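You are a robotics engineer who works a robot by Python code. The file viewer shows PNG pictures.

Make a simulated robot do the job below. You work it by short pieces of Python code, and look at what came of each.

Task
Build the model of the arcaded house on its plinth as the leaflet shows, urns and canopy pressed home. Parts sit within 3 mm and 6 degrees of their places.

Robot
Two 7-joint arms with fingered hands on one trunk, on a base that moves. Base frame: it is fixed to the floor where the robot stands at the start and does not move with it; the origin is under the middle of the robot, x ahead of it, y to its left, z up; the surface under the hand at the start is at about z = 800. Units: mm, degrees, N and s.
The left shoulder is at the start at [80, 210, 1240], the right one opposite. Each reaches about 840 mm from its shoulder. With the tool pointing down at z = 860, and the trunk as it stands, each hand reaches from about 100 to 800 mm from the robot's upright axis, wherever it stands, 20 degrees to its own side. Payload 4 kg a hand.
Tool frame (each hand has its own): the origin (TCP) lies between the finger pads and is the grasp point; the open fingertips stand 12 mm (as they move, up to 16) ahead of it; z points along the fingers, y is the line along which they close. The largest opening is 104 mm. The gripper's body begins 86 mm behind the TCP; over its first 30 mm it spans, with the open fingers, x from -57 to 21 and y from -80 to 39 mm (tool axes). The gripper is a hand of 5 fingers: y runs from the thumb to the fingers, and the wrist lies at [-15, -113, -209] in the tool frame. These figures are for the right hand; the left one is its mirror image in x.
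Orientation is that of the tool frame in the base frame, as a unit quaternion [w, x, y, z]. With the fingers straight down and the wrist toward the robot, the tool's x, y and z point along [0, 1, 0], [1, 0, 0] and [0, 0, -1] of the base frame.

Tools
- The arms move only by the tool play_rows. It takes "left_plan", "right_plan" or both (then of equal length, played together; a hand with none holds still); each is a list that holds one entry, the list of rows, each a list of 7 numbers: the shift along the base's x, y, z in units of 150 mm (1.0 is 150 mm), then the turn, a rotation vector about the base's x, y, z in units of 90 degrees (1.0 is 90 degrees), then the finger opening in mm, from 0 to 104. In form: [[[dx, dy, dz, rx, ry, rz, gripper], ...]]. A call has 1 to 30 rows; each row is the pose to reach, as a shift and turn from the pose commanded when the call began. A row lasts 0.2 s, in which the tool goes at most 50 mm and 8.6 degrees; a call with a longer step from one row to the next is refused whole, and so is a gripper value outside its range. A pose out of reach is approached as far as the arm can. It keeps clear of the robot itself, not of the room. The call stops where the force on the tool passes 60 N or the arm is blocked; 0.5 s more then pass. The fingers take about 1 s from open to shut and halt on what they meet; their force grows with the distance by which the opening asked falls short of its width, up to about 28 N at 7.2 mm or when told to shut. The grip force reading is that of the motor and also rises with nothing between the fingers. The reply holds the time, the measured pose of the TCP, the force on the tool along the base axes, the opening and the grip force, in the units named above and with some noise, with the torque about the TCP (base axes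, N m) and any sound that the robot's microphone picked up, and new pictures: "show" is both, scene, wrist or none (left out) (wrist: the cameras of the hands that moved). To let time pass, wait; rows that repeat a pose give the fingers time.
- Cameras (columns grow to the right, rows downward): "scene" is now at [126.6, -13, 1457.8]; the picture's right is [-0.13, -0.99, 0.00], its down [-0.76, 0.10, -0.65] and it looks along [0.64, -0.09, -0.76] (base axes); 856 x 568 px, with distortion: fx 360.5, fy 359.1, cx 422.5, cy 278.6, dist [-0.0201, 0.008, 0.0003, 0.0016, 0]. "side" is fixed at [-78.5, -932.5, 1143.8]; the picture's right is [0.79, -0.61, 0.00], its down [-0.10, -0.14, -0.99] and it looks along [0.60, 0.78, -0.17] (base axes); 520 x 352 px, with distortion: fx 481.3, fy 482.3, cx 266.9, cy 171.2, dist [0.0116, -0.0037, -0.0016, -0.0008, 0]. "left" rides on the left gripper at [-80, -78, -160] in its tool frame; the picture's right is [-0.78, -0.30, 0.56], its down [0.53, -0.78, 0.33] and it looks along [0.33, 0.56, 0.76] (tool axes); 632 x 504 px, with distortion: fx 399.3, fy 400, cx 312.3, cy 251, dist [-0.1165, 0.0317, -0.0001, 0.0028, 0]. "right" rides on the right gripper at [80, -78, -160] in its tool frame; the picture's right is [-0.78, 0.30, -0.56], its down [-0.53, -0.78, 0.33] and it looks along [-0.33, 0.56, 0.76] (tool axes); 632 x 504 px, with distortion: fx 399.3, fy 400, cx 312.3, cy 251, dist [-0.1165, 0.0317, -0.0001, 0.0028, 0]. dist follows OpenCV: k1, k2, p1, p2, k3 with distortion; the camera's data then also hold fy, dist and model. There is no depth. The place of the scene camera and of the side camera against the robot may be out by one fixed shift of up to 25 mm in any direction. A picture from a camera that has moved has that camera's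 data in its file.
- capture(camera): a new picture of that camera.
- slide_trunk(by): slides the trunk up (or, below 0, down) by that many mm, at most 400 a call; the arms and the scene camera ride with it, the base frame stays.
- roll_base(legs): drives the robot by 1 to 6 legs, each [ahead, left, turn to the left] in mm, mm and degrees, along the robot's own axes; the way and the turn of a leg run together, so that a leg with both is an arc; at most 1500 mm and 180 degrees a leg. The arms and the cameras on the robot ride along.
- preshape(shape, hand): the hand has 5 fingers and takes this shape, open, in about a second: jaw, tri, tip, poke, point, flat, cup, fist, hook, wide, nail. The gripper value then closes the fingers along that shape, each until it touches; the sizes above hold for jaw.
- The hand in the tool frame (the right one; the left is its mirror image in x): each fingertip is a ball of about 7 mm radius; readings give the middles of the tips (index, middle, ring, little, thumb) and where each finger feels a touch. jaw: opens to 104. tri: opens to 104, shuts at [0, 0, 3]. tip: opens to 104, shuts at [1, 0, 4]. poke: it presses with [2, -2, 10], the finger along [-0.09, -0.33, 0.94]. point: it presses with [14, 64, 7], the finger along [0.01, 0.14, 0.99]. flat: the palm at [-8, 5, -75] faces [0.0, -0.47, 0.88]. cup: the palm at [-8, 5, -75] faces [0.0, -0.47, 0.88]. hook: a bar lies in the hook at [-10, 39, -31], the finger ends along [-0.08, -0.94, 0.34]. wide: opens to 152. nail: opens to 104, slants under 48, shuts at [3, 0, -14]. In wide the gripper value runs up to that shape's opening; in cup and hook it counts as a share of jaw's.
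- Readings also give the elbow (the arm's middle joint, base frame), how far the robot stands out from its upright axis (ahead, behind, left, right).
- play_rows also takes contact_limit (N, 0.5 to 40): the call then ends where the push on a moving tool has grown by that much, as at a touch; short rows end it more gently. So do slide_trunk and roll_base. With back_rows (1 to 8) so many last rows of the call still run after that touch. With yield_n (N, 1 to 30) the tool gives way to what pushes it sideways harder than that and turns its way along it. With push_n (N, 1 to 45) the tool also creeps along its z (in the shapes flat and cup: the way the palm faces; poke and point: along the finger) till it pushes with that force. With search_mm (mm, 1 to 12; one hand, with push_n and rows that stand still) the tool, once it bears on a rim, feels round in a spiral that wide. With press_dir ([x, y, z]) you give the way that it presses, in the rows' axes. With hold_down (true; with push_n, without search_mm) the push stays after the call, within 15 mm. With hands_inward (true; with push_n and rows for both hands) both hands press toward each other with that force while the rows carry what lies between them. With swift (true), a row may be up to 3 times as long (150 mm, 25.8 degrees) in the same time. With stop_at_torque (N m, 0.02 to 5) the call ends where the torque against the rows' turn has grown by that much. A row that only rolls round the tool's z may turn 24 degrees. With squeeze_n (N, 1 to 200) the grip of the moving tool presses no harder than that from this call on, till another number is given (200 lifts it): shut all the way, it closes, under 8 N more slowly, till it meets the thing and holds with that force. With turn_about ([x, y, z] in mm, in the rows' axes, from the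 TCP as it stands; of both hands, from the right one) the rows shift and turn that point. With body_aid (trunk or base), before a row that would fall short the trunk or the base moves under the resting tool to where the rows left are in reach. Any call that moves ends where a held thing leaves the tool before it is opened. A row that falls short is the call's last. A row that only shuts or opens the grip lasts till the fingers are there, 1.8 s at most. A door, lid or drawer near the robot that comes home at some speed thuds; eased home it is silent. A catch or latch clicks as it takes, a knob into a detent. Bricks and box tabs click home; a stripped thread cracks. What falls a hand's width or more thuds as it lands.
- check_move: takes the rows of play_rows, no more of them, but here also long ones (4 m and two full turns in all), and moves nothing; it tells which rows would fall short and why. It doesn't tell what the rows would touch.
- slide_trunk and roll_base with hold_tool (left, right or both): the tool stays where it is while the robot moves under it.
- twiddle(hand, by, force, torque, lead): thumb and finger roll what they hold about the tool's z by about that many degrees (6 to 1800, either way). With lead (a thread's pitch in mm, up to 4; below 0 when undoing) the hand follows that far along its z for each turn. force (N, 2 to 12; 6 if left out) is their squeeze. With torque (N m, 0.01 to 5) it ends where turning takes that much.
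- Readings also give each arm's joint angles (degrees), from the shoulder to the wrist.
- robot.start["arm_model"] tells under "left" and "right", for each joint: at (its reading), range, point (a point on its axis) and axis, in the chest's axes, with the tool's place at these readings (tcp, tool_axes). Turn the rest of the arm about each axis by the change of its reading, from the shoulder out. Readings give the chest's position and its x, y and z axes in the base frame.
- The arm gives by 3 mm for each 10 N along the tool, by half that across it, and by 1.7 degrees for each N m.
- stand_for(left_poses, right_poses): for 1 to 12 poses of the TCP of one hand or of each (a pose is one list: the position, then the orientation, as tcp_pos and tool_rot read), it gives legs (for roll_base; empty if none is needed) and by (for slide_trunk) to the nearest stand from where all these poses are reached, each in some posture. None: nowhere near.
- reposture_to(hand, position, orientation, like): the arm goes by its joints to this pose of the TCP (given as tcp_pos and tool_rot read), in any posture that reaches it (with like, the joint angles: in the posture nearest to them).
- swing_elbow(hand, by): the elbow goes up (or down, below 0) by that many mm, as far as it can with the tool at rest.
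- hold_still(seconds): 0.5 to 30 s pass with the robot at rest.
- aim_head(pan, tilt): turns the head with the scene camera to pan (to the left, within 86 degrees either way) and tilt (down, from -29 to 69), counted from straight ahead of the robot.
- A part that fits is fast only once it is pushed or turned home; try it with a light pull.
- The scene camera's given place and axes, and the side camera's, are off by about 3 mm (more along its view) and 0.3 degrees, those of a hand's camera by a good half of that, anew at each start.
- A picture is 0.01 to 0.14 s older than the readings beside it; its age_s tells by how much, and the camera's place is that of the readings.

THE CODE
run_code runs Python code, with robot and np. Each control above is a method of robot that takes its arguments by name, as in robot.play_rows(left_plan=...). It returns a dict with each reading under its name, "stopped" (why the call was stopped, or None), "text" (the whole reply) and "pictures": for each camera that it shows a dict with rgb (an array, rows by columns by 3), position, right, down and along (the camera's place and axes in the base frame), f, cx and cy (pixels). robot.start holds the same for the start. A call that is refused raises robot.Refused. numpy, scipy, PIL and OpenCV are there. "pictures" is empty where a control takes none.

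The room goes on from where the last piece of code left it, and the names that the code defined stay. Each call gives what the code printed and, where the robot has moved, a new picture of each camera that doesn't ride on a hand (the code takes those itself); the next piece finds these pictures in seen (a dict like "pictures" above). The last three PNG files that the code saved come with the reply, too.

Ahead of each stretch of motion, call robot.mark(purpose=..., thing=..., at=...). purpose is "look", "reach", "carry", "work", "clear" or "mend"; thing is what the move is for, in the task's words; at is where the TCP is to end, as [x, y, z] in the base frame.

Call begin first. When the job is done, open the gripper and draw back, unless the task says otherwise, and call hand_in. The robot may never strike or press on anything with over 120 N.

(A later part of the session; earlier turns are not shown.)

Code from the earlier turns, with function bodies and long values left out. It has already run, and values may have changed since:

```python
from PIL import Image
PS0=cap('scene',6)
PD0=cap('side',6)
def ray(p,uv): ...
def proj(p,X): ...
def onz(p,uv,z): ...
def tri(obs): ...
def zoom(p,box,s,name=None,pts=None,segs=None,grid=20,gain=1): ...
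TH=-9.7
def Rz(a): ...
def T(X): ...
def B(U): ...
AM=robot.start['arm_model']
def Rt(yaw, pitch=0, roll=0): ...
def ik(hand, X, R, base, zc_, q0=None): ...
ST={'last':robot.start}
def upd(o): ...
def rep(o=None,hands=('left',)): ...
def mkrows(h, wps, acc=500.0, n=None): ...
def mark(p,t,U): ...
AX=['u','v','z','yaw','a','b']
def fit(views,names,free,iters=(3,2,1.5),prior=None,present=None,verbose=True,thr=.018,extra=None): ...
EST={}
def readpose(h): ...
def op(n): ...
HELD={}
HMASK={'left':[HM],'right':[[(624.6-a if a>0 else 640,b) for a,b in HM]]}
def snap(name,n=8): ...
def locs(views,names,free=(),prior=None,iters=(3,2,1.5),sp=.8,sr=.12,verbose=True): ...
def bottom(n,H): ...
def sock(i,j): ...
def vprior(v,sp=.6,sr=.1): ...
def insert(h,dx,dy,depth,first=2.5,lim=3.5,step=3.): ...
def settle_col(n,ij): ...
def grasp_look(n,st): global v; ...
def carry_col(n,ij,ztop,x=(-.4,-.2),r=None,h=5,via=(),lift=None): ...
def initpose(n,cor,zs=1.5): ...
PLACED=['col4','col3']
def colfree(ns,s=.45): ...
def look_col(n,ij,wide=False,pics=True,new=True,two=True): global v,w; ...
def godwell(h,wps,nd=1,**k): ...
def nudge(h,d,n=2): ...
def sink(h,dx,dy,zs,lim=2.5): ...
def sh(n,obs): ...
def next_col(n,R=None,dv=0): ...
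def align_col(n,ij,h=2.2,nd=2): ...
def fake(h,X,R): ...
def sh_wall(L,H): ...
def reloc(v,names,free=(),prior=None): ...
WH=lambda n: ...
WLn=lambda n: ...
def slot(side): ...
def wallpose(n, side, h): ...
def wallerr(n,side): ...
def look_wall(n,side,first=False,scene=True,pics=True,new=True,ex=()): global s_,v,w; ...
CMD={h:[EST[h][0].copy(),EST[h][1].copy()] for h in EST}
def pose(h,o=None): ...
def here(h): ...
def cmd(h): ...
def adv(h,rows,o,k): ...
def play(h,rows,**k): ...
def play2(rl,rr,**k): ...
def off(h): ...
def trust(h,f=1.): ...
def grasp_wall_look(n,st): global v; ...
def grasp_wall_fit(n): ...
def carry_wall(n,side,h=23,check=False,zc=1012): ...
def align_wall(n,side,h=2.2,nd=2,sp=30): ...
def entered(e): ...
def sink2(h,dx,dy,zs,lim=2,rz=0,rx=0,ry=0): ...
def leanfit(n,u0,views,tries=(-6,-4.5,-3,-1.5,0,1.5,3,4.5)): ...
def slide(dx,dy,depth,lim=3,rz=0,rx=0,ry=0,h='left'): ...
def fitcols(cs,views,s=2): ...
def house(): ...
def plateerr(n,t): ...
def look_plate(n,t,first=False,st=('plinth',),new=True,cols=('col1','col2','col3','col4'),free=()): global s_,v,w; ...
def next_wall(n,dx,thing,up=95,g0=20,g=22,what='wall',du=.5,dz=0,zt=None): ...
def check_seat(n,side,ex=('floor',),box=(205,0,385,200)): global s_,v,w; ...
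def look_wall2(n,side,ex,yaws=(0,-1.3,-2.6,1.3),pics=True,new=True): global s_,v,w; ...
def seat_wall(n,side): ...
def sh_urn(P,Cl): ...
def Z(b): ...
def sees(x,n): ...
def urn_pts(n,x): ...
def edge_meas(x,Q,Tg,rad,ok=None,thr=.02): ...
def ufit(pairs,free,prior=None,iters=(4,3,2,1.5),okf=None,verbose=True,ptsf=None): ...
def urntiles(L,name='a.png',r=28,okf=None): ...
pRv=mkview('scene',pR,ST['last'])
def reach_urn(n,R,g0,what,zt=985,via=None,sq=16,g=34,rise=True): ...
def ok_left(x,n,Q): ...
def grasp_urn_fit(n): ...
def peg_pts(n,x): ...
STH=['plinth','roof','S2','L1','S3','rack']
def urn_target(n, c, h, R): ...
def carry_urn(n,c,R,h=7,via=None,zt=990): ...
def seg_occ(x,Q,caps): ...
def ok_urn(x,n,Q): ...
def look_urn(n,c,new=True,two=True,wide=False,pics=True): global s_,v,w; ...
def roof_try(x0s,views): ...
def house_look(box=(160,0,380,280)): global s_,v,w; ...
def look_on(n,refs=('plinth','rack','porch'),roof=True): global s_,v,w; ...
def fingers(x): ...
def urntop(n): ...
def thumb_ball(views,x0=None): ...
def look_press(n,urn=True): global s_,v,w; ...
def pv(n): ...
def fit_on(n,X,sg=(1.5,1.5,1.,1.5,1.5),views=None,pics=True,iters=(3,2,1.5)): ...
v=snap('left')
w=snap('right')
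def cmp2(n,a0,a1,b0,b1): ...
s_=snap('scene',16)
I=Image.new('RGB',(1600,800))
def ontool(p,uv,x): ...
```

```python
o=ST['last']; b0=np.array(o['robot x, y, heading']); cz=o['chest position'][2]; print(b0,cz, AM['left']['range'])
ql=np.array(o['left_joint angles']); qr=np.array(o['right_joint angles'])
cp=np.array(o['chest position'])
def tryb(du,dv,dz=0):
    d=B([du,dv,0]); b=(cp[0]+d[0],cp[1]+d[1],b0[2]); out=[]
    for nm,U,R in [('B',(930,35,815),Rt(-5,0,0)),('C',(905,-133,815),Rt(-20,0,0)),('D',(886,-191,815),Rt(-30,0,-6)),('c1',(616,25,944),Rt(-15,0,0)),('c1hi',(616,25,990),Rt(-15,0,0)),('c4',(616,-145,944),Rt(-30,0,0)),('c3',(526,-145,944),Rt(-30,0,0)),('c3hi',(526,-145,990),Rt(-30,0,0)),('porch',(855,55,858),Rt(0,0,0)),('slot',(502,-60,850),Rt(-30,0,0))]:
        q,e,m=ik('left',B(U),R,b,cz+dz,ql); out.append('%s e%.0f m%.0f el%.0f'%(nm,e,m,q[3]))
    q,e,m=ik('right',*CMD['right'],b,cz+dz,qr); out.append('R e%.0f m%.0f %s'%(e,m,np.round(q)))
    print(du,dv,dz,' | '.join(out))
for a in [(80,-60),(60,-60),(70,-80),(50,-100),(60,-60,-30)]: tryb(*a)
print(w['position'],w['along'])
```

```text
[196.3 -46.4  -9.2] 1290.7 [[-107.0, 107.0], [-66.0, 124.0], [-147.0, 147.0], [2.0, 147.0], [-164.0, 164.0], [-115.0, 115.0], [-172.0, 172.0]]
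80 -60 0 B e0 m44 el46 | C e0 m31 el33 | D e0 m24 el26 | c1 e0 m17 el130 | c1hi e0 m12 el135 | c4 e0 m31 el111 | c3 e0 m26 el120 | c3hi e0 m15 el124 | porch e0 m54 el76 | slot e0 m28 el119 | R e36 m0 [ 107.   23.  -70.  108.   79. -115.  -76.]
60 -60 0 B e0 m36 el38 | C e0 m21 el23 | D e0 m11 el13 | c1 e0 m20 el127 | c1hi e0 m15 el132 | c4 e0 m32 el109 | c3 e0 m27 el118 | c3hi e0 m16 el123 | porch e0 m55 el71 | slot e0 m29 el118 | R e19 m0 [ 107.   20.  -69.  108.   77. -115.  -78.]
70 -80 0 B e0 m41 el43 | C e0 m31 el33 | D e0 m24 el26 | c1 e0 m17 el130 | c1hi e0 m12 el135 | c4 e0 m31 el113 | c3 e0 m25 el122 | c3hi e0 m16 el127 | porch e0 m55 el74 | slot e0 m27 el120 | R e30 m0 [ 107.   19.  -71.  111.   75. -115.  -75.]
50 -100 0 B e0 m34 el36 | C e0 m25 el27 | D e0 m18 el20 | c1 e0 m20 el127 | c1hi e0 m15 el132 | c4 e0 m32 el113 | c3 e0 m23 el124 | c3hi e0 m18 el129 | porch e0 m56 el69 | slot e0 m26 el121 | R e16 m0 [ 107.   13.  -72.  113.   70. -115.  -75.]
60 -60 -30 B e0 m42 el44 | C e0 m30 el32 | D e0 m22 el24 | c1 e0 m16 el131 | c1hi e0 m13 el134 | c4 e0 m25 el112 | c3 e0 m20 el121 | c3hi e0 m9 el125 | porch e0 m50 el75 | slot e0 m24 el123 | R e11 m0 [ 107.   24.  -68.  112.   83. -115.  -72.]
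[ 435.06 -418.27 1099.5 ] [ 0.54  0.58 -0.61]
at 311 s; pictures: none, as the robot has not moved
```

```python
print(HMASK.keys(), [np.array(m).shape for m in HMASK.get('right',[])])
Image.fromarray(w['rgb']).save('a.png')
Cc=np.array([80,-78,-160.]); Rc=np.array([[-0.78,0.30,-0.56],[-0.53,-0.78,0.33],[-0.33,0.56,0.76]])
def rproj(U,R,Q):
    Rtab=Rz(-TH)@R; C=np.array(U)+Rtab@Cc; x=(np.array(Q)-C)@Rtab@Rc.T; r2=(x[:,0]**2+x[:,1]**2)/x[:,2]**2
    return np.c_[312+400*x[:,0]/x[:,2]*(1-.1165*r2+.0317*r2**2),251+400*x[:,1]/x[:,2]*(1-.1165*r2+.0317*r2**2)],C
Qp=np.array([(616,25,940),(616,-145,940),(526,-145,940),(571,-60,955),(502,-60,820)])
d=B([70,-80,0]); b1=(cp[0]+d[0],cp[1]+d[1],b0[2])
res=[]
for u_ in (540,570,600):
  for v_ in (-340,-370,-400):
    for z_ in (930,960):
      for yw in (60,75,90):
        for pt in (14,30):
          for rl in (-15,0,15):
            R=Rt(yw,pt,rl); uv,C=rproj((u_,v_,z_),R,Qp)
            if uv[:,1].min()<25 or uv[:,0].min()<25: continue
            q,e,m=ik('right',B([u_,v_,z_]),R,b1,cz,qr)
            if e<1 and m>3: res.append((np.linalg.norm(C-Qp[1]),(u_,v_,z_,yw,pt,rl),round(m),np.round(uv).astype(int).tolist(),np.round(C),np.round(q)))
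res.sort(key=lambda r:r[0]); print(len(res))
for r in res[:25]: print(r)
```

```text
dict_keys(['left', 'right']) [(11, 2)]
98
(np.float64(341.1601693768947), (600, -340, 930, 75, 14, 15), 7, [[315, 43], [323, 115], [215, 76], [281, 41], [177, 135]], array([ 535., -445., 1081.]), array([  88.,   30.,  -70.,   90.,   82., -108.,  -73.]))
(np.float64(344.35991948722295), (600, -340, 960, 60, 14, 15), 8, [[225, 38], [251, 126], [136, 105], [193, 49], [99, 157]], array([ 510., -424., 1111.]), array([  97.,   23.,  -68.,  101.,   78., -107.,  -61.]))
(np.float64(347.3334924445292), (600, -340, 930, 90, 14, 15), 9, [[389, 80], [378, 142], [281, 92], [352, 71], [245, 149]], array([ 564., -458., 1081.]), array([  80.,   42.,  -78.,   83.,   93., -106.,  -80.]))
(np.float64(347.357615664869), (600, -340, 960, 75, 14, 0), 7, [[292, 39], [296, 127], [197, 69], [263, 38], [136, 107]], array([ 493., -430., 1096.]), array([ 100.,   22.,  -71.,  105.,   77., -108.,  -77.]))
(np.float64(347.7208278371996), (600, -340, 930, 90, 14, 0), 7, [[373, 72], [366, 139], [280, 68], [346, 59], [217, 113]], array([ 520., -454., 1066.]), array([  92.,   30.,  -74.,   94.,   82., -108.,  -89.]))
(np.float64(349.5174032320877), (570, -340, 930, 75, 14, 15), 7, [[339, 53], [356, 128], [253, 89], [311, 53], [204, 144]], array([ 505., -445., 1081.]), array([ 100.,   30.,  -80.,   95.,   84., -107.,  -73.]))
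(np.float64(353.06137725177075), (570, -340, 930, 90, 14, 15), 10, [[412, 92], [409, 159], [314, 109], [379, 86], [269, 160]], array([ 534., -458., 1081.]), array([  89.,   42.,  -85.,   89.,   94., -105.,  -80.]))
(np.float64(354.6278882052644), (600, -340, 960, 75, 14, 15), 16, [[305, 67], [308, 144], [205, 109], [270, 70], [172, 157]], array([ 535., -445., 1111.]), array([ 91.,  43., -82.,  93.,  97., -98., -68.]))
(np.float64(357.1691113629332), (570, -340, 930, 90, 14, 0), 3, [[392, 89], [391, 160], [310, 93], [369, 79], [239, 130]], array([ 490., -454., 1066.]), array([104.,  41., -94.,  99.,  93., -96., -89.]))
(np.float64(359.71157697887696), (600, -340, 960, 90, 14, 0), 9, [[356, 91], [342, 162], [259, 96], [326, 82], [204, 132]], array([ 520., -454., 1096.]), array([  91.,   35.,  -76.,   98.,   88., -106.,  -84.]))
(np.float64(360.5707044358539), (600, -340, 960, 90, 14, 15), 10, [[377, 101], [361, 169], [268, 123], [338, 97], [238, 168]], array([ 564., -458., 1111.]), array([  80.,   46.,  -79.,   87.,   98., -105.,  -76.]))
(np.float64(361.19816893240267), (540, -340, 930, 90, 14, 15), 10, [[433, 104], [439, 175], [346, 126], [406, 100], [292, 171]], array([ 504., -458., 1081.]), array([  97.,   44.,  -94.,   94.,   96., -103.,  -81.]))
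(np.float64(362.5466406586793), (600, -340, 930, 75, 30, 15), 8, [[282, 118], [297, 167], [199, 128], [254, 109], [150, 197]], array([ 525., -481., 1043.]), array([  91.,   31.,  -73.,   79.,   97., -107.,  -84.]))
(np.float64(362.67491378058645), (570, -340, 960, 75, 14, 15), 7, [[328, 76], [340, 155], [241, 121], [298, 81], [198, 165]], array([ 505., -445., 1111.]), array([ 100.,   40.,  -86.,   98.,   95., -101.,  -68.]))
(np.float64(365.34715825997216), (540, -340, 960, 60, 30, -15), 9, [[194, 41], [242, 144], [164, 88], [194, 48], [29, 109]], array([ 370., -397., 1037.]), array([  17.,  -22.,   45.,  115.,   85., -106., -101.]))
(np.float64(366.0915377751461), (570, -340, 960, 90, 14, 15), 13, [[398, 113], [391, 185], [300, 138], [364, 111], [261, 179]], array([ 534., -458., 1111.]), array([  88.,   49.,  -88.,   93.,  102., -102.,  -76.]))
(np.float64(366.8490309255463), (600, -340, 930, 90, 30, 0), 13, [[318, 134], [324, 181], [242, 119], [297, 117], [174, 175]], array([ 520., -488., 1030.]), array([  94.,   38.,  -84.,   81.,  104., -101.,  -98.]))
(np.float64(367.79991131213876), (600, -370, 930, 75, 14, 15), 11, [[314, 34], [321, 99], [220, 61], [281, 30], [183, 121]], array([ 535., -475., 1081.]), array([  90.,   38.,  -76.,   86.,   90., -104.,  -76.]))
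(np.float64(368.6137408053147), (600, -340, 930, 90, 30, 15), 13, [[349, 151], [348, 192], [258, 147], [318, 137], [216, 212]], array([ 564., -495., 1043.]), array([  80.,   48.,  -88.,   71.,  114., -102.,  -94.]))
(np.float64(368.8528414051199), (570, -340, 960, 90, 14, 0), 5, [[374, 106], [367, 181], [288, 119], [349, 101], [226, 147]], array([ 490., -454., 1096.]), array([102.,  48., -94., 103.,  99., -94., -85.]))
(np.float64(369.1117988148115), (600, -370, 960, 60, 14, 15), 9, [[222, 27], [246, 107], [137, 85], [191, 35], [101, 139]], array([ 510., -454., 1111.]), array([  98.,   30.,  -69.,   96.,   84., -106.,  -64.]))
(np.float64(371.19845155909724), (570, -340, 930, 75, 30, 15), 5, [[303, 128], [326, 179], [233, 142], [281, 121], [177, 206]], array([ 495., -481., 1043.]), array([ 102.,   31.,  -82.,   84.,   98., -108.,  -84.]))
(np.float64(372.1646325692141), (600, -340, 960, 75, 30, 15), 10, [[272, 140], [283, 196], [187, 160], [243, 135], [144, 219]], array([ 525., -481., 1073.]), array([  93.,   36.,  -77.,   83.,  103., -105.,  -79.]))
(np.float64(373.9449092630819), (540, -340, 960, 90, 14, 15), 11, [[419, 124], [419, 199], [331, 154], [390, 125], [283, 190]], array([ 504., -458., 1111.]), array([  96.,   48.,  -92.,   98.,  101., -103.,  -77.]))
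(np.float64(374.01587004255725), (570, -340, 930, 90, 30, 15), 15, [[369, 161], [377, 206], [288, 162], [343, 150], [239, 223]], array([ 534., -495., 1043.]), array([  88.,   50.,  -96.,   77.,  116., -100.,  -94.]))
at 311 s; pictures: a.png
```

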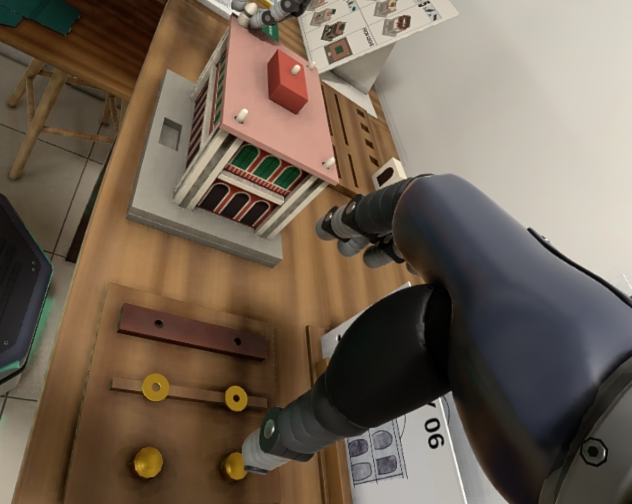

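```python
HELD.pop('uA',None); print(HELD.keys(),PLACED,STH)
X0,R0=cmd('left'); mark('clear','urn',[X0[0],X0[1],1000])
rows=np.vstack([[0,0,-1/150,0,0,0,30],mkrows('left',[(X0+[0,0,20],R0,30,80,5),([X0[0]+8,X0[1],1002],R0,30,150)])]); rows[1:,6]=30
o=play('left',rows); rep(o)
mark('reach','urn',[930,35,815])
o=upd(robot.roll_base(legs=[[70,-80,0]])); rep(o,('left','right')); print(o['robot x, y, heading'],o['chest position'],o['stands out'])
for h in ('left','right'):
    Xm,Rm_=readpose(h); EST[h]=(Xm,Rm_); CMD[h]=[Xm.copy(),Rm_.copy()]
v=snap('left'); w=snap('right'); s_=snap('scene',10)
Image.fromarray(v['rgb']).save('a.png'); Image.fromarray(w['rgb']).save('b.png')
```

```text
dict_keys([]) ['col4', 'col3', 'col2', 'col1'] ['plinth', 'roof', 'S2', 'L1', 'S3', 'rack']
left t 312.4 uvz [532.6  26.5 999.9] ypr [-15.    0.1   0.1] F [ 0.6  0.  -0.2] M [0.01, 0.0, -0.02] gap 29.1 gf 0.0 stop None
    left joints allow a turn about the tool's z of: [250.0, -30.0]
left t 314.2 uvz [603.9 -57.7 999.5] ypr [-15.1  -0.    0. ] F [-0.1 -0.5  0.5] M [-0.0, -0.03, -0.01] gap 29.1 gf 0.0 stop None
right t 314.2 uvz [ 616.8 -420.   964.6] ypr [72.  14.  -0.1] F [0.6 0.2 0.2] M [-0.01, 0.01, 0.02] gap 103.5 gf 0.0 stop None
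[256.6, -137.9, -9.6] [253.5, -142.0, 1289.9] [409.0, 270.0, 298.0, 540.0]
at 314 s; pictures: scene, side, a.png, b.png
```

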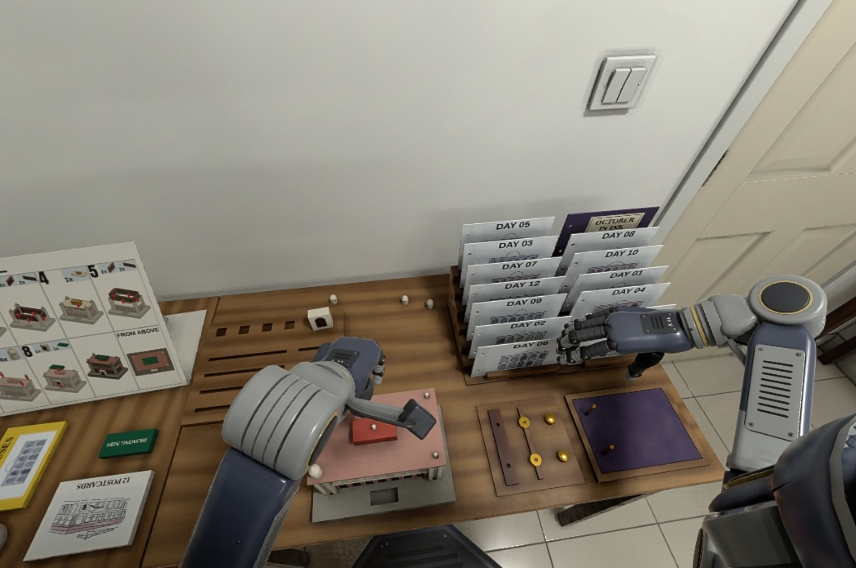

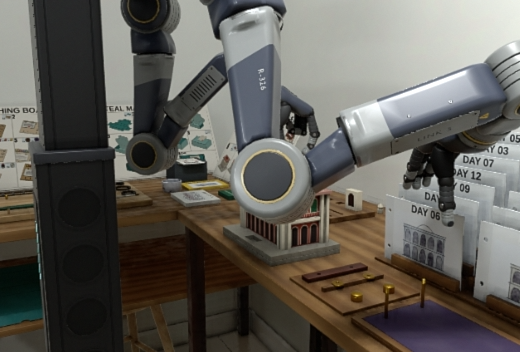

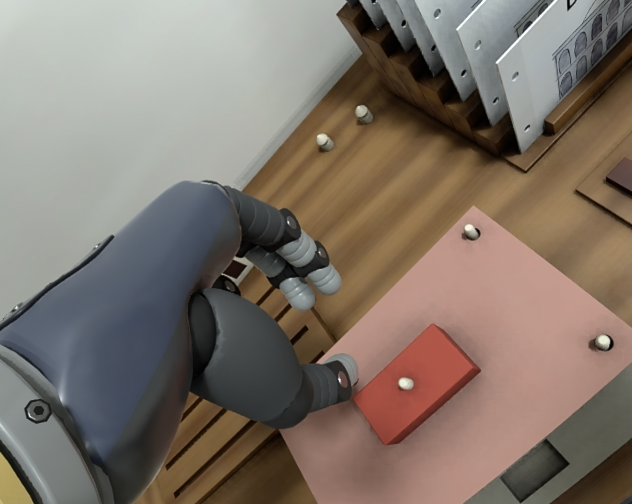

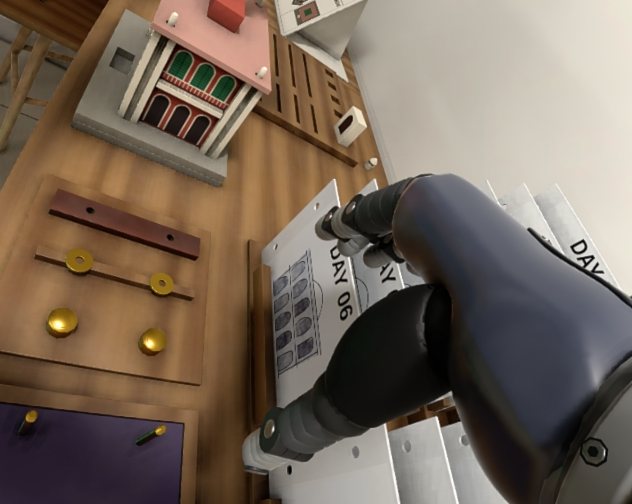

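```python
locs([v,w,s_],['plinth','roof','rack','porch'],iters=(8,5,4,3,2,1.5),sp=2.,sr=.3,verbose=True)
print(v['tcp'],here('left')[0],w['tcp'],here('right')[0])
I=Image.new('RGB',(1600,800)); q=proj(w,op('uB')[:3]+[0,0,10])[0]; I.paste(zoom(w,(q[0]-40,q[1]-55,q[0]+40,q[1]+25),10,pts=urn_pts('uB',w)[0]),(0,0)); q=proj(v,op('uC')[:3]+[0,0,10])[0]; I.paste(zoom(v,(q[0]-20,q[1]-50,q[0]+60,q[1]+30),10,pts=np.vstack([urn_pts('uC',v)[0],urn_pts('uD',v)[0]])),(800,0)); I.save('a.png')
```

```text
 | n [513, 525, 274] mad [0.15, 0.17, 0.22]
   left tcp [ 604.27  -57.94 1000.31] shift [ 0.13 -0.71  0.62] vs raw [ 0.13 -0.71  0.62] ypr [-15.03   0.     0.08]
   right tcp [ 616.05 -420.71  964.95] shift [-0.44 -0.96 -0.02] vs raw [-0.44 -0.96 -0.02] ypr [71.98 13.96 -0.05]
[ 604.27  -57.94 1000.31] [ 604.27  -57.94 1000.31] [ 616.05 -420.71  964.95] [ 616.05 -420.71  964.95]
at 314 s; pictures: a.png
```

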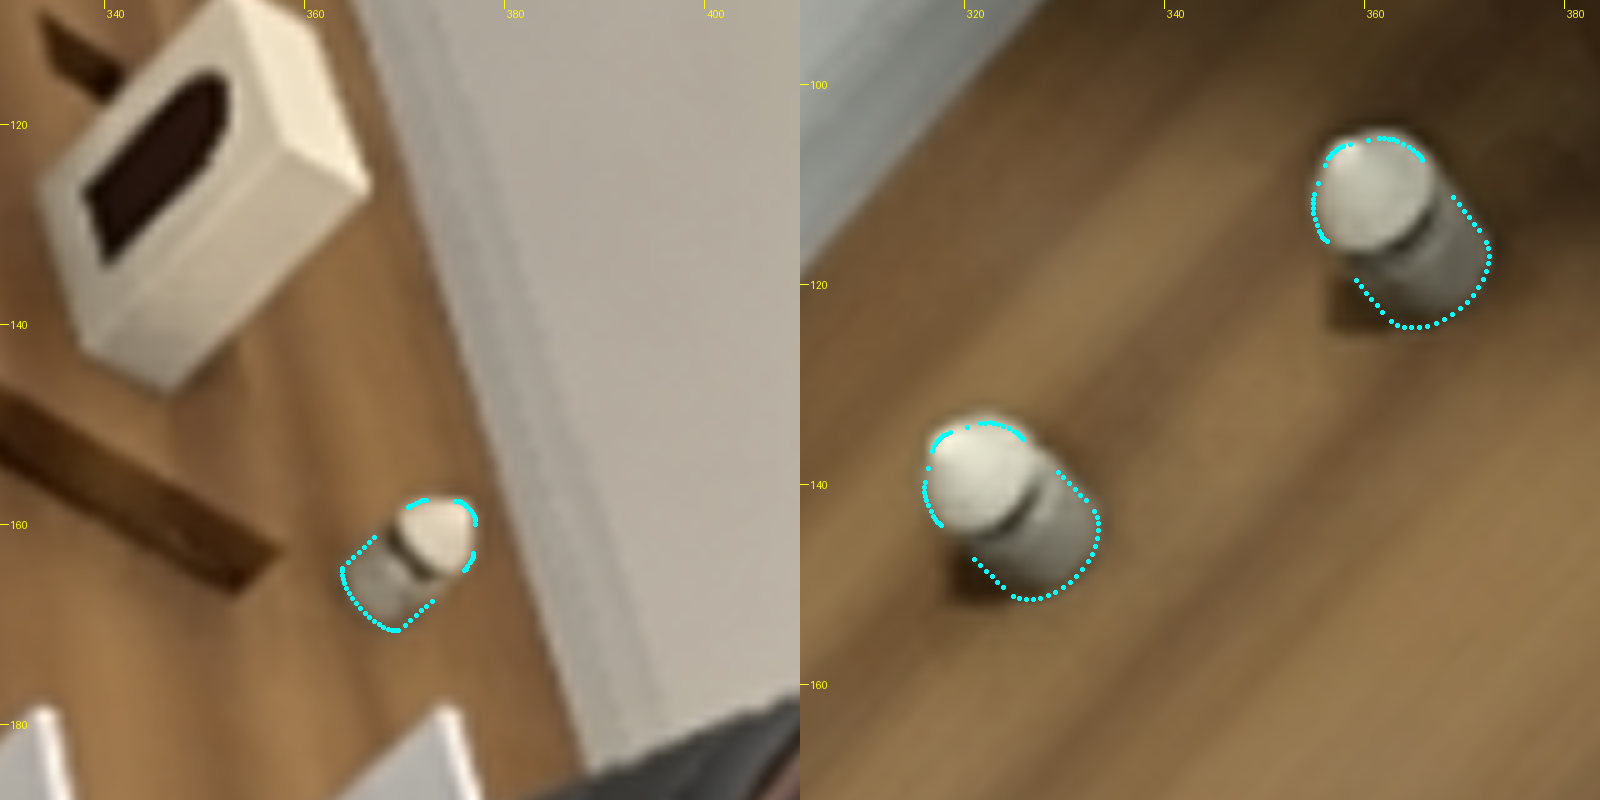

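```python
px=lambda x,y,x0,y0:(x0+x/10,y0+y/10)
q=proj(w,op('uB')[:3]+[0,0,10])[0]; x0,y0=int(q[0]-40),int(q[1]-55)
print(onz(w,[px(350,0,x0,y0),px(470,400,x0,y0),px(588,770,x0,y0)],798.7))
print(onz(w,[px(425,0,x0,y0),px(668,735,x0,y0)],798.7))
q=proj(v,op('uC')[:3]+[0,0,10])[0]; x0,y0=int(q[0]-20),int(q[1]-50)
print(onz(v,[px(0,268,x0,y0),px(245,0,x0,y0)],798.7))
print(onz(s_,[(219,296),(330,286),(449,274.5)],798.7))
zoom(s_,(200,250,470,340),6,'a.png',segs=[((987,300,798.7),(987,-240,798.7)),((960,300,798.7),(960,-240,798.7))])
zoom(PS0,(660,0,740,60),10)
# switch from the two head stands
p0=dict(PS0); 
for k in ('position','right','down','along'): p0[k]=T(np.array(PS0[k],float))
zoom(s_,(580,40,670,125),9,'b.png')
```

```text
[[983.44 265.71 798.7 ]
 [982.64 124.53 798.7 ]
 [984.97  18.72 798.7 ]]
[[1014.57  291.98  798.7 ]
 [1016.57   45.97  798.7 ]]
[[ 983.95 -140.64  798.7 ]
 [ 982.5  -191.57  798.7 ]]
[[ 981.73  314.32  798.7 ]
 [ 978.91   45.32  798.7 ]
 [ 978.5  -255.18  798.7 ]]
at 314 s; pictures: a.png, b.png
```

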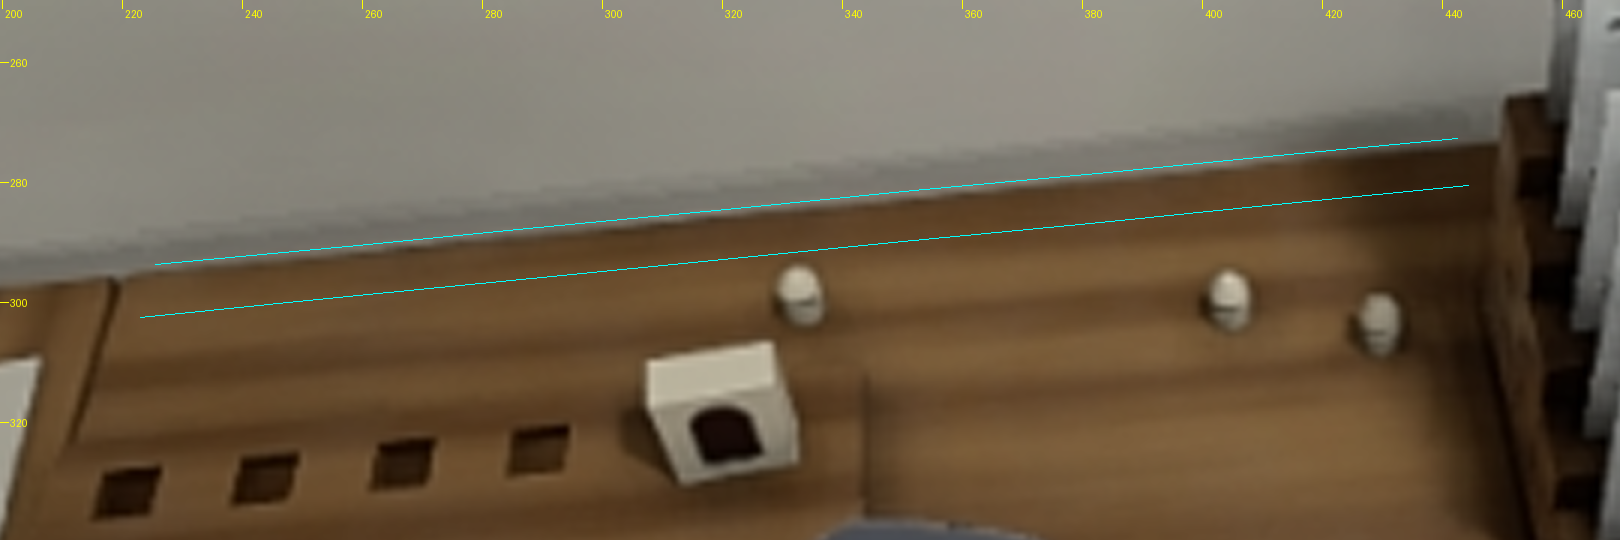

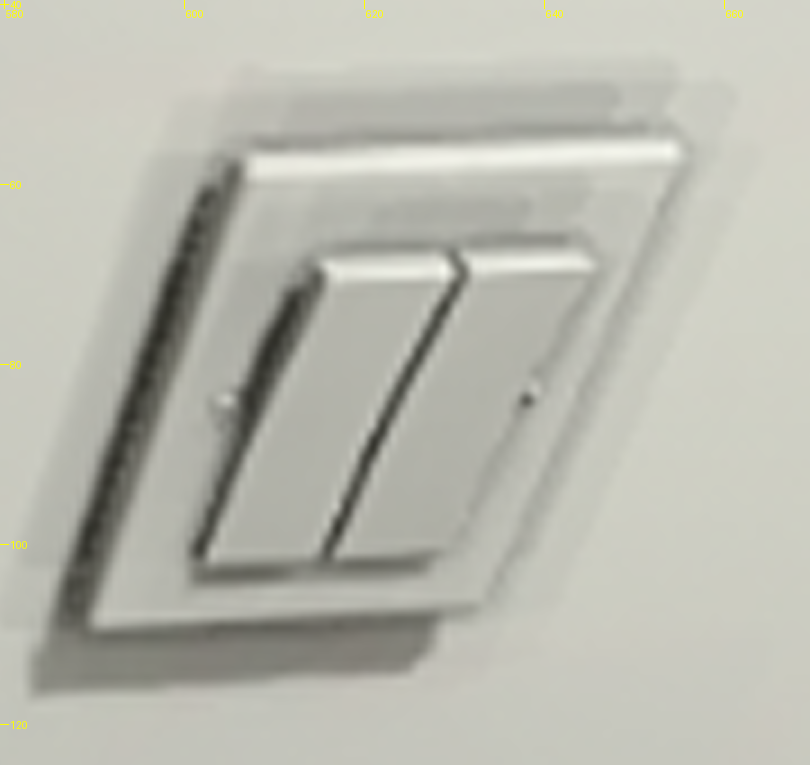

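```python
for a,b in (((604.5,85),(695.3,17.3)),((638,83.7),(727.2,17.6)),((589.3,109.3),(678.5,41.5)),((615.7,101.8),(704.2,34.3)),((585.3,107),(675.5,40))):
    print(tri([(s_,a),(p0,b)]))
```

```text
(array([ 924.02, -455.93, 1271.65]), [array([-0.2,  0. ]), array([ 0.2, -0. ])])
(array([ 924.05, -511.45, 1271.39]), [array([ 0.4, -0.1]), array([-0.4,  0.1])])
(array([ 934.28, -452.04, 1230.31]), [array([ 0., -0.]), array([-0.,  0.])])
(array([ 923.23, -485.81, 1245.53]), [array([ 0.3, -0.1]), array([-0.3,  0.1])])
(array([ 943.4 , -449.79, 1230.14]), [array([ 0.3, -0. ]), array([-0.3,  0. ])])
at 314 s; pictures: none, as the robot has not moved
```

```python
trust('left'); trust('right')
R=Rt(12,4,0); c=op('uB'); Rtab=Rz(-TH)@R; G=c[:3]+[0,0,13]-Rtab@[0,1,3.7]; print(c,G)
mark('reach','urn',G)
wl=[([G[0]-22,G[1]-4,965],R,28,210,55),(G+[-2,0,45],R,28,130,10),(G+[0,0,22],R,28,60,2),(G,R,28,35)]
rl=mkrows('left',wl); last=rl[-1].copy(); last[6]=0; rl=np.vstack([rl,last])
rr=mkrows('right',[([595,-345,960],Rt(75,14,15),104,60)])
print(len(rl),len(rr)); print(robot.check_move(left_plan=[rl.tolist()])['text'][:400]); print(robot.check_move(right_plan=[rr.tolist()])['text'][:400])
```

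```text
[931.14  35.03 798.7    0.     0.     0.  ] [929.91  34.77 815.32]
19 8
every row is in reach
left fingertips at the last pose, as now bent (base frame): [[945.0, -130.0, 812.0], [944.0, -113.0, 812.0], [911.0, -97.0, 869.0], [908.0, -86.0, 876.0], [900.0, -122.0, 810.0]]
every row is in reach
right fingertips at the last pose, as now bent (base frame): [[546.0, -385.0, 972.0], [562.0, -390.0, 968.0], [578.0, -397.0, 967.0], [593.0, -410.0, 981.0], [505.0, -491.0, 943.0]]
at 314 s; pictures: scene, side
```

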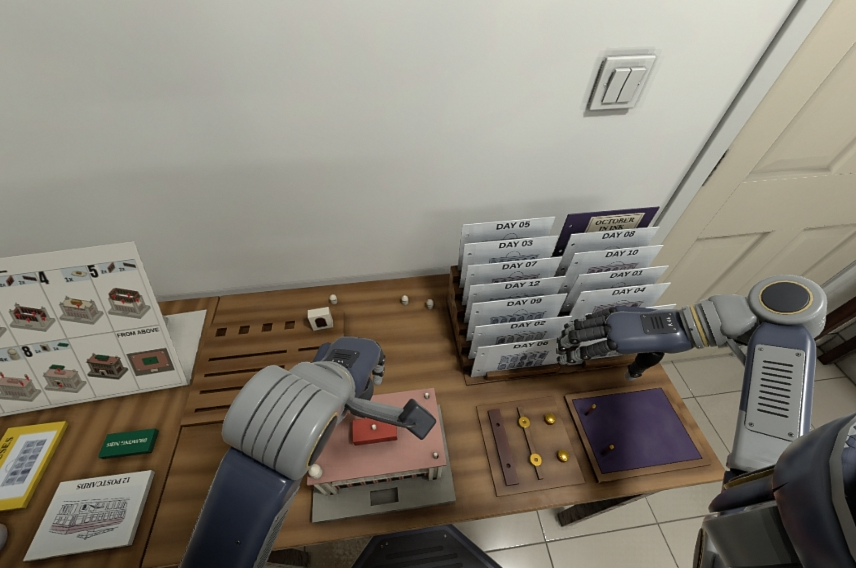

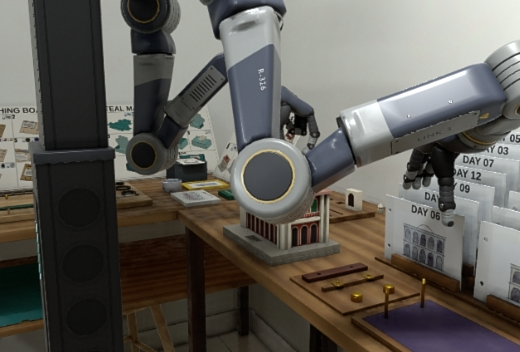

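```python
o=play2(rl,rr,squeeze_n=8); print(o['left_fingertips'],o['left_joint angles'],o['left_elbow'],o['right_joint angles'])
v=snap('left'); w=snap('right'); s_=snap('scene',10)
Image.fromarray(v['rgb']).save('a.png'); Image.fromarray(w['rgb']).save('b.png')
```

```text
left t 319.9 uvz [931.   35.5 814.2] ypr [11.9  3.9 -0.1] F [ 0.8 -0.8 -0.1] M [-0.0, -0.03, -0.02] gap 9.0 gf 5.3 stop None
right t 319.9 uvz [ 594.9 -343.9  960.4] ypr [75.1 14.  14.8] F [-0.2  0.3  0.1] M [0.01, 0.01, 0.01] gap 103.5 gf 0.1 stop None
    left joints allow a turn about the tool's z of: [80.0, -50.0] / right joints allow a turn about the tool's z of: [130.0, -130.0] / left_touch: [[-3.9, 8.6, 3.8], [4.9, 6.1, 4.5], -, -, [-1.4, -5.2, 3.8]]
[[-8.4, 13.6, 4.4], [8.2, 9.6, 3.8], [23.3, -6.9, -58.6], [35.3, -7.3, -65.9], [-1.3, -11.1, 3.7]] [-13.6, 35.7, 4.2, 47.3, -22.6, -45.7, 31.4] [510.4, -9.1, 1036.4] [89.4, 32.8, -71.0, 95.2, 87.1, -108.6, -67.5]
at 320 s; pictures: scene, side, a.png, b.png
```

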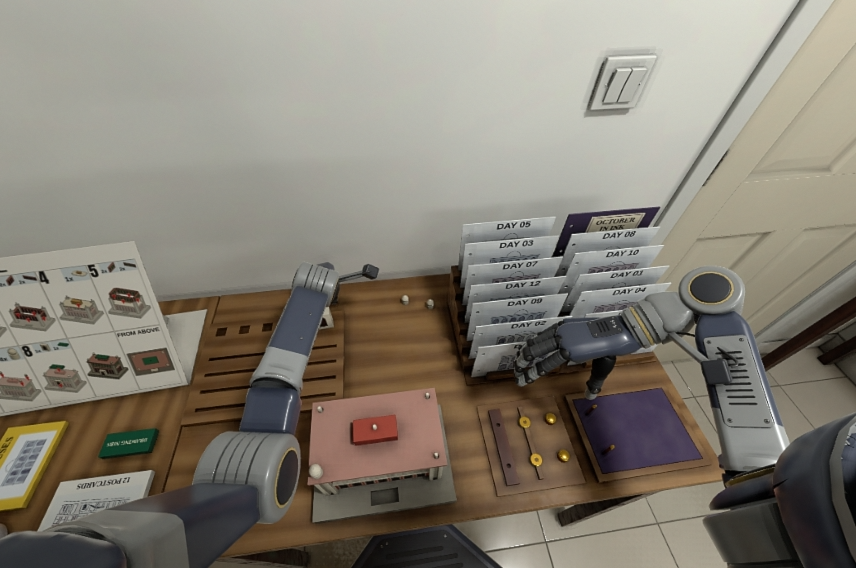

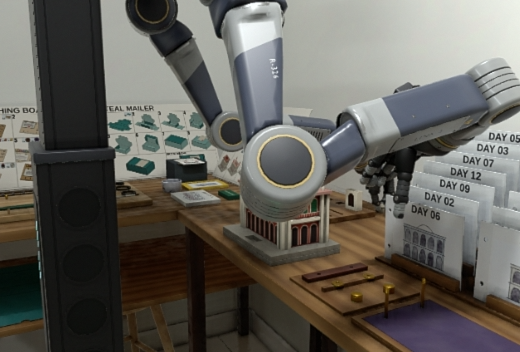

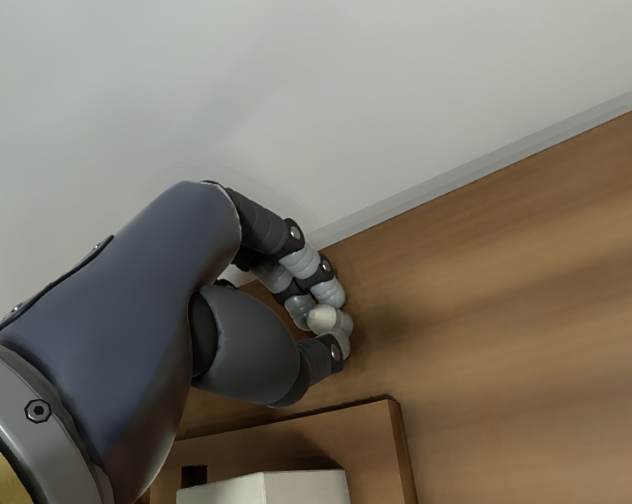

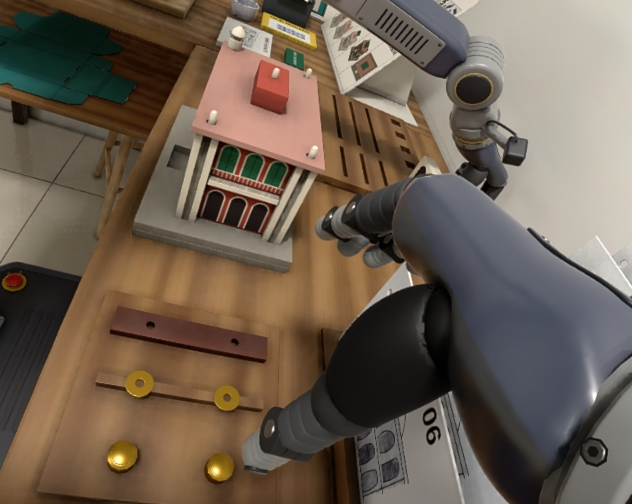

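```python
def meas_house(views,cols,pics=True):
    locs(views,['plinth','rack'],iters=(5,4,3,2,1.5),sp=1.,sr=.12,verbose=False)
    fit(views,['roof'],['roof'],iters=(4,3,2,1.5),present=['roof','plinth'],verbose=False,prior={'roof.'+k:(None,s) for k,s in zip(AX,(2,2,2,1,1,1))})
    locs(views,['plinth','rack','roof'],free=['roof'],iters=(1.5,),sp=1.,sr=.12,verbose=False)
    print('roof',op('roof'))
    for c in cols:
        ufit([(a,c) for a in views],[c+'.u',c+'.v'],prior={c+'.u':(None,2),c+'.v':(None,2)},iters=(3,2,1.5),ptsf=peg_pts)
    if pics:
        I=Image.new('RGB',(400*len(views),400*len(cols)))
        for j,c in enumerate(cols):
            for i,a in enumerate(views):
                q=proj(a,op(c)[:3]+[0,0,12])[0].astype(int); I.paste(zoom(a,(q[0]-15,q[1]-15,q[0]+15,q[1]+15),13.3,pts=peg_pts(c,a)[0],grid=0),(400*i,400*j))
        I.save('b.png')
print([op(c) for c in ('col1','col4','col3')])
meas_house([w,s_],['col1','col4','col3'])
print([op(c) for c in ('col1','col4','col3')])
grasp_urn_fit('uB')
I=Image.new('RGB',(1600,800)); Q=urn_pts('uB',v)[0]; I.paste(zoom(v,(280,280,380,380),8,pts=Q[ok_left(v,'uB',Q)]),(0,0)); I.paste(zoom(w,(320,20,440,140),6.66,gain=1.3),(800,0)); I.save('a.png')
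```

```text
[array([617.98,  22.37, 922.03,   0.  ,   0.07,   1.07]), array([ 616.77, -146.32,  921.59,   -0.47,    0.55,    0.38]), array([ 526.01, -147.02,  921.93,    0.02,   -0.1 ,    0.97])]
roof [571.29 -59.83 927.24   0.05   0.29  -0.04]
col1.u 616.42(0.20); col1.v 24.89(0.29) | [('v273', 23, 0.22), ('v274', 23, 0.31)]
col4.u 616.70(0.17); col4.v -144.95(0.27) | [('v273', 23, 0.3), ('v274', 23, 0.44)]
col3.u 526.26(0.17); col3.v -144.67(0.27) | [('v273', 23, 0.37), ('v274', 23, 0.59)]
[array([616.42,  24.89, 922.03,   0.  ,   0.07,   1.07]), array([ 616.7 , -144.95,  921.59,   -0.47,    0.55,    0.38]), array([ 526.26, -144.67,  921.93,    0.02,   -0.1 ,    0.97])]
uB.u 933.54(0.18); uB.v 35.13(0.14); uB.a -0.74(0.78); uB.b -0.76(0.73) | [('v272', 53, 0.18)]
inhand [-0.8   1.77 16.45] [ 0.02  0.06 -1.  ]
at 320 s; pictures: b.png, a.png
```

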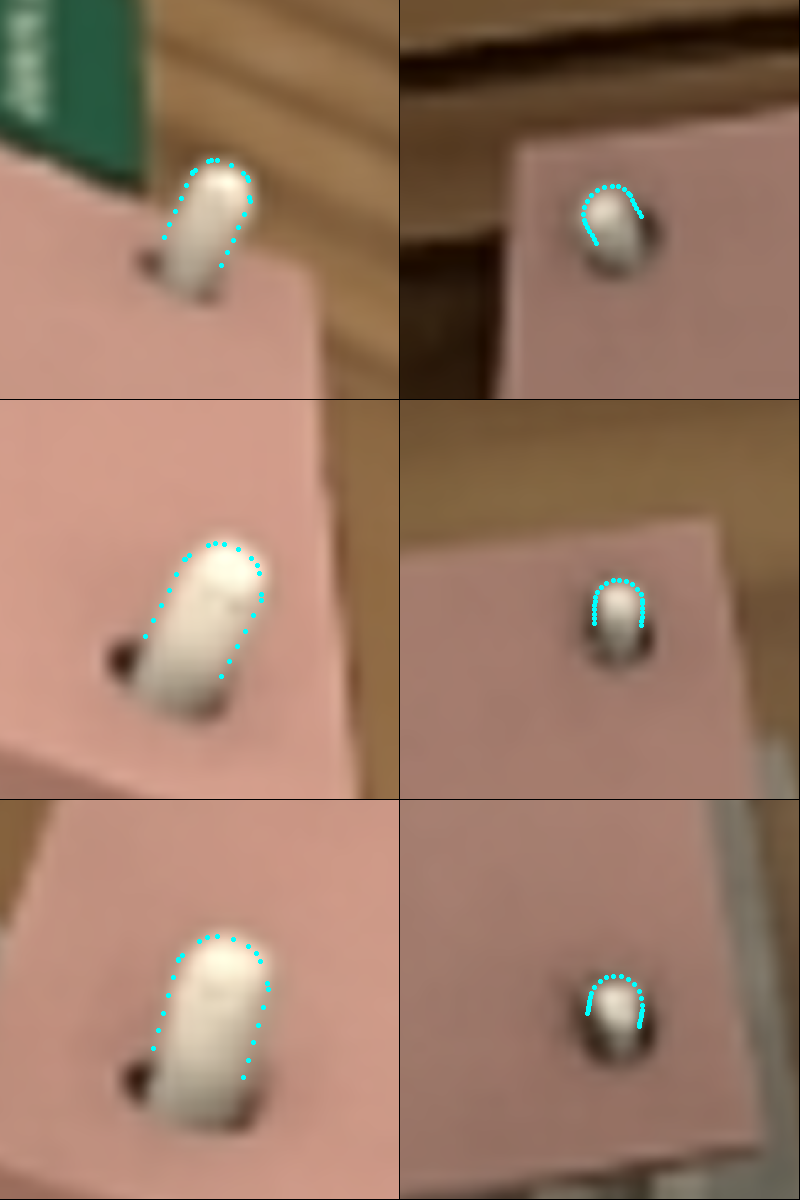

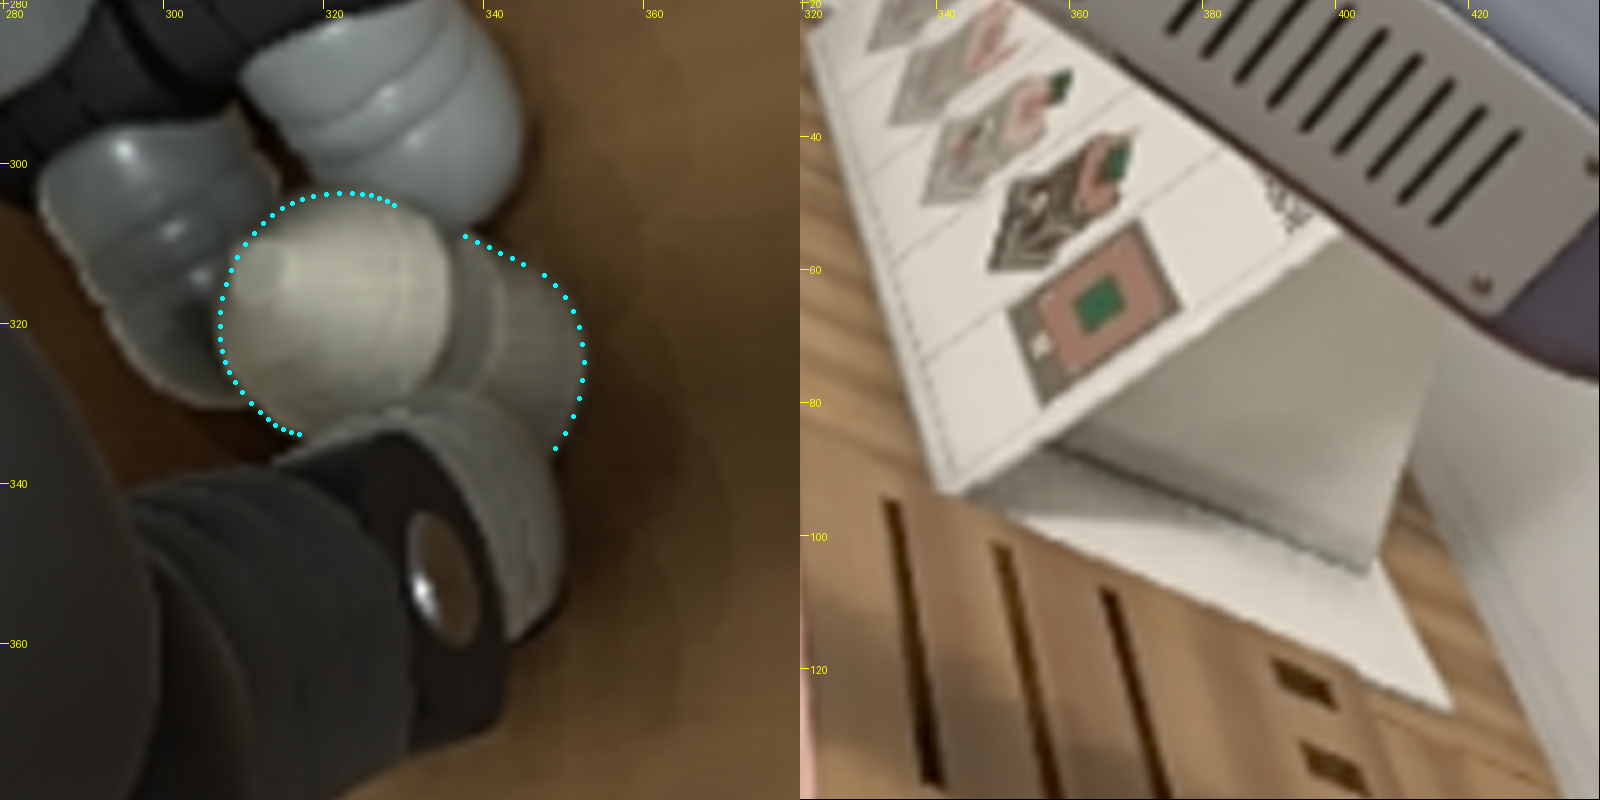

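```python
X0,R0=cmd('left')
carry_urn('uB','col1',Rt(-12,3.5,0),h=6,via=[([X0[0]-6,X0[1],985],R0,0,180,55)],zt=988)
e,t=look_urn('uB','col1',wide=True)
```

```text
[613.85  26.   960.28] [-12.05   3.39   0.89]
left t 323.8 uvz [614.   28.6 958.8] ypr [-11.9   3.5   0.9] F [ 1.3 -0.2  0.2] M [-0.03, 0.01, -0.01] gap 8.5 gf 7.7 stop None
    left joints allow a turn about the tool's z of: [70.0, -60.0] / left_mean force: [0.0, -0.45, -0.31] / left_touch: [[-6.2, 7.7, 2.7], [6.5, 5.9, 4.2], -, -, [0.8, -4.8, 2.9]]
[ 1.06  2.02 -1.12] [-18.9, -17.6, -0.2, 134.1, -5.3, -76.4, 6.0]
uB.u 617.21(0.20); uB.v 27.54(0.14); uB.z 943.10(0.15); uB.a -0.84(0.79); uB.b 0.19(0.79) | [('v275', 53, 0.23), ('v276', 42, 0.13)]
tcp [613.9   28.65 960.08] inhand [-0.65  2.49 17.15] err [0.79 2.64 5.14] tilt [-0.85  0.17]
at 324 s; pictures: scene, side, a.png
```

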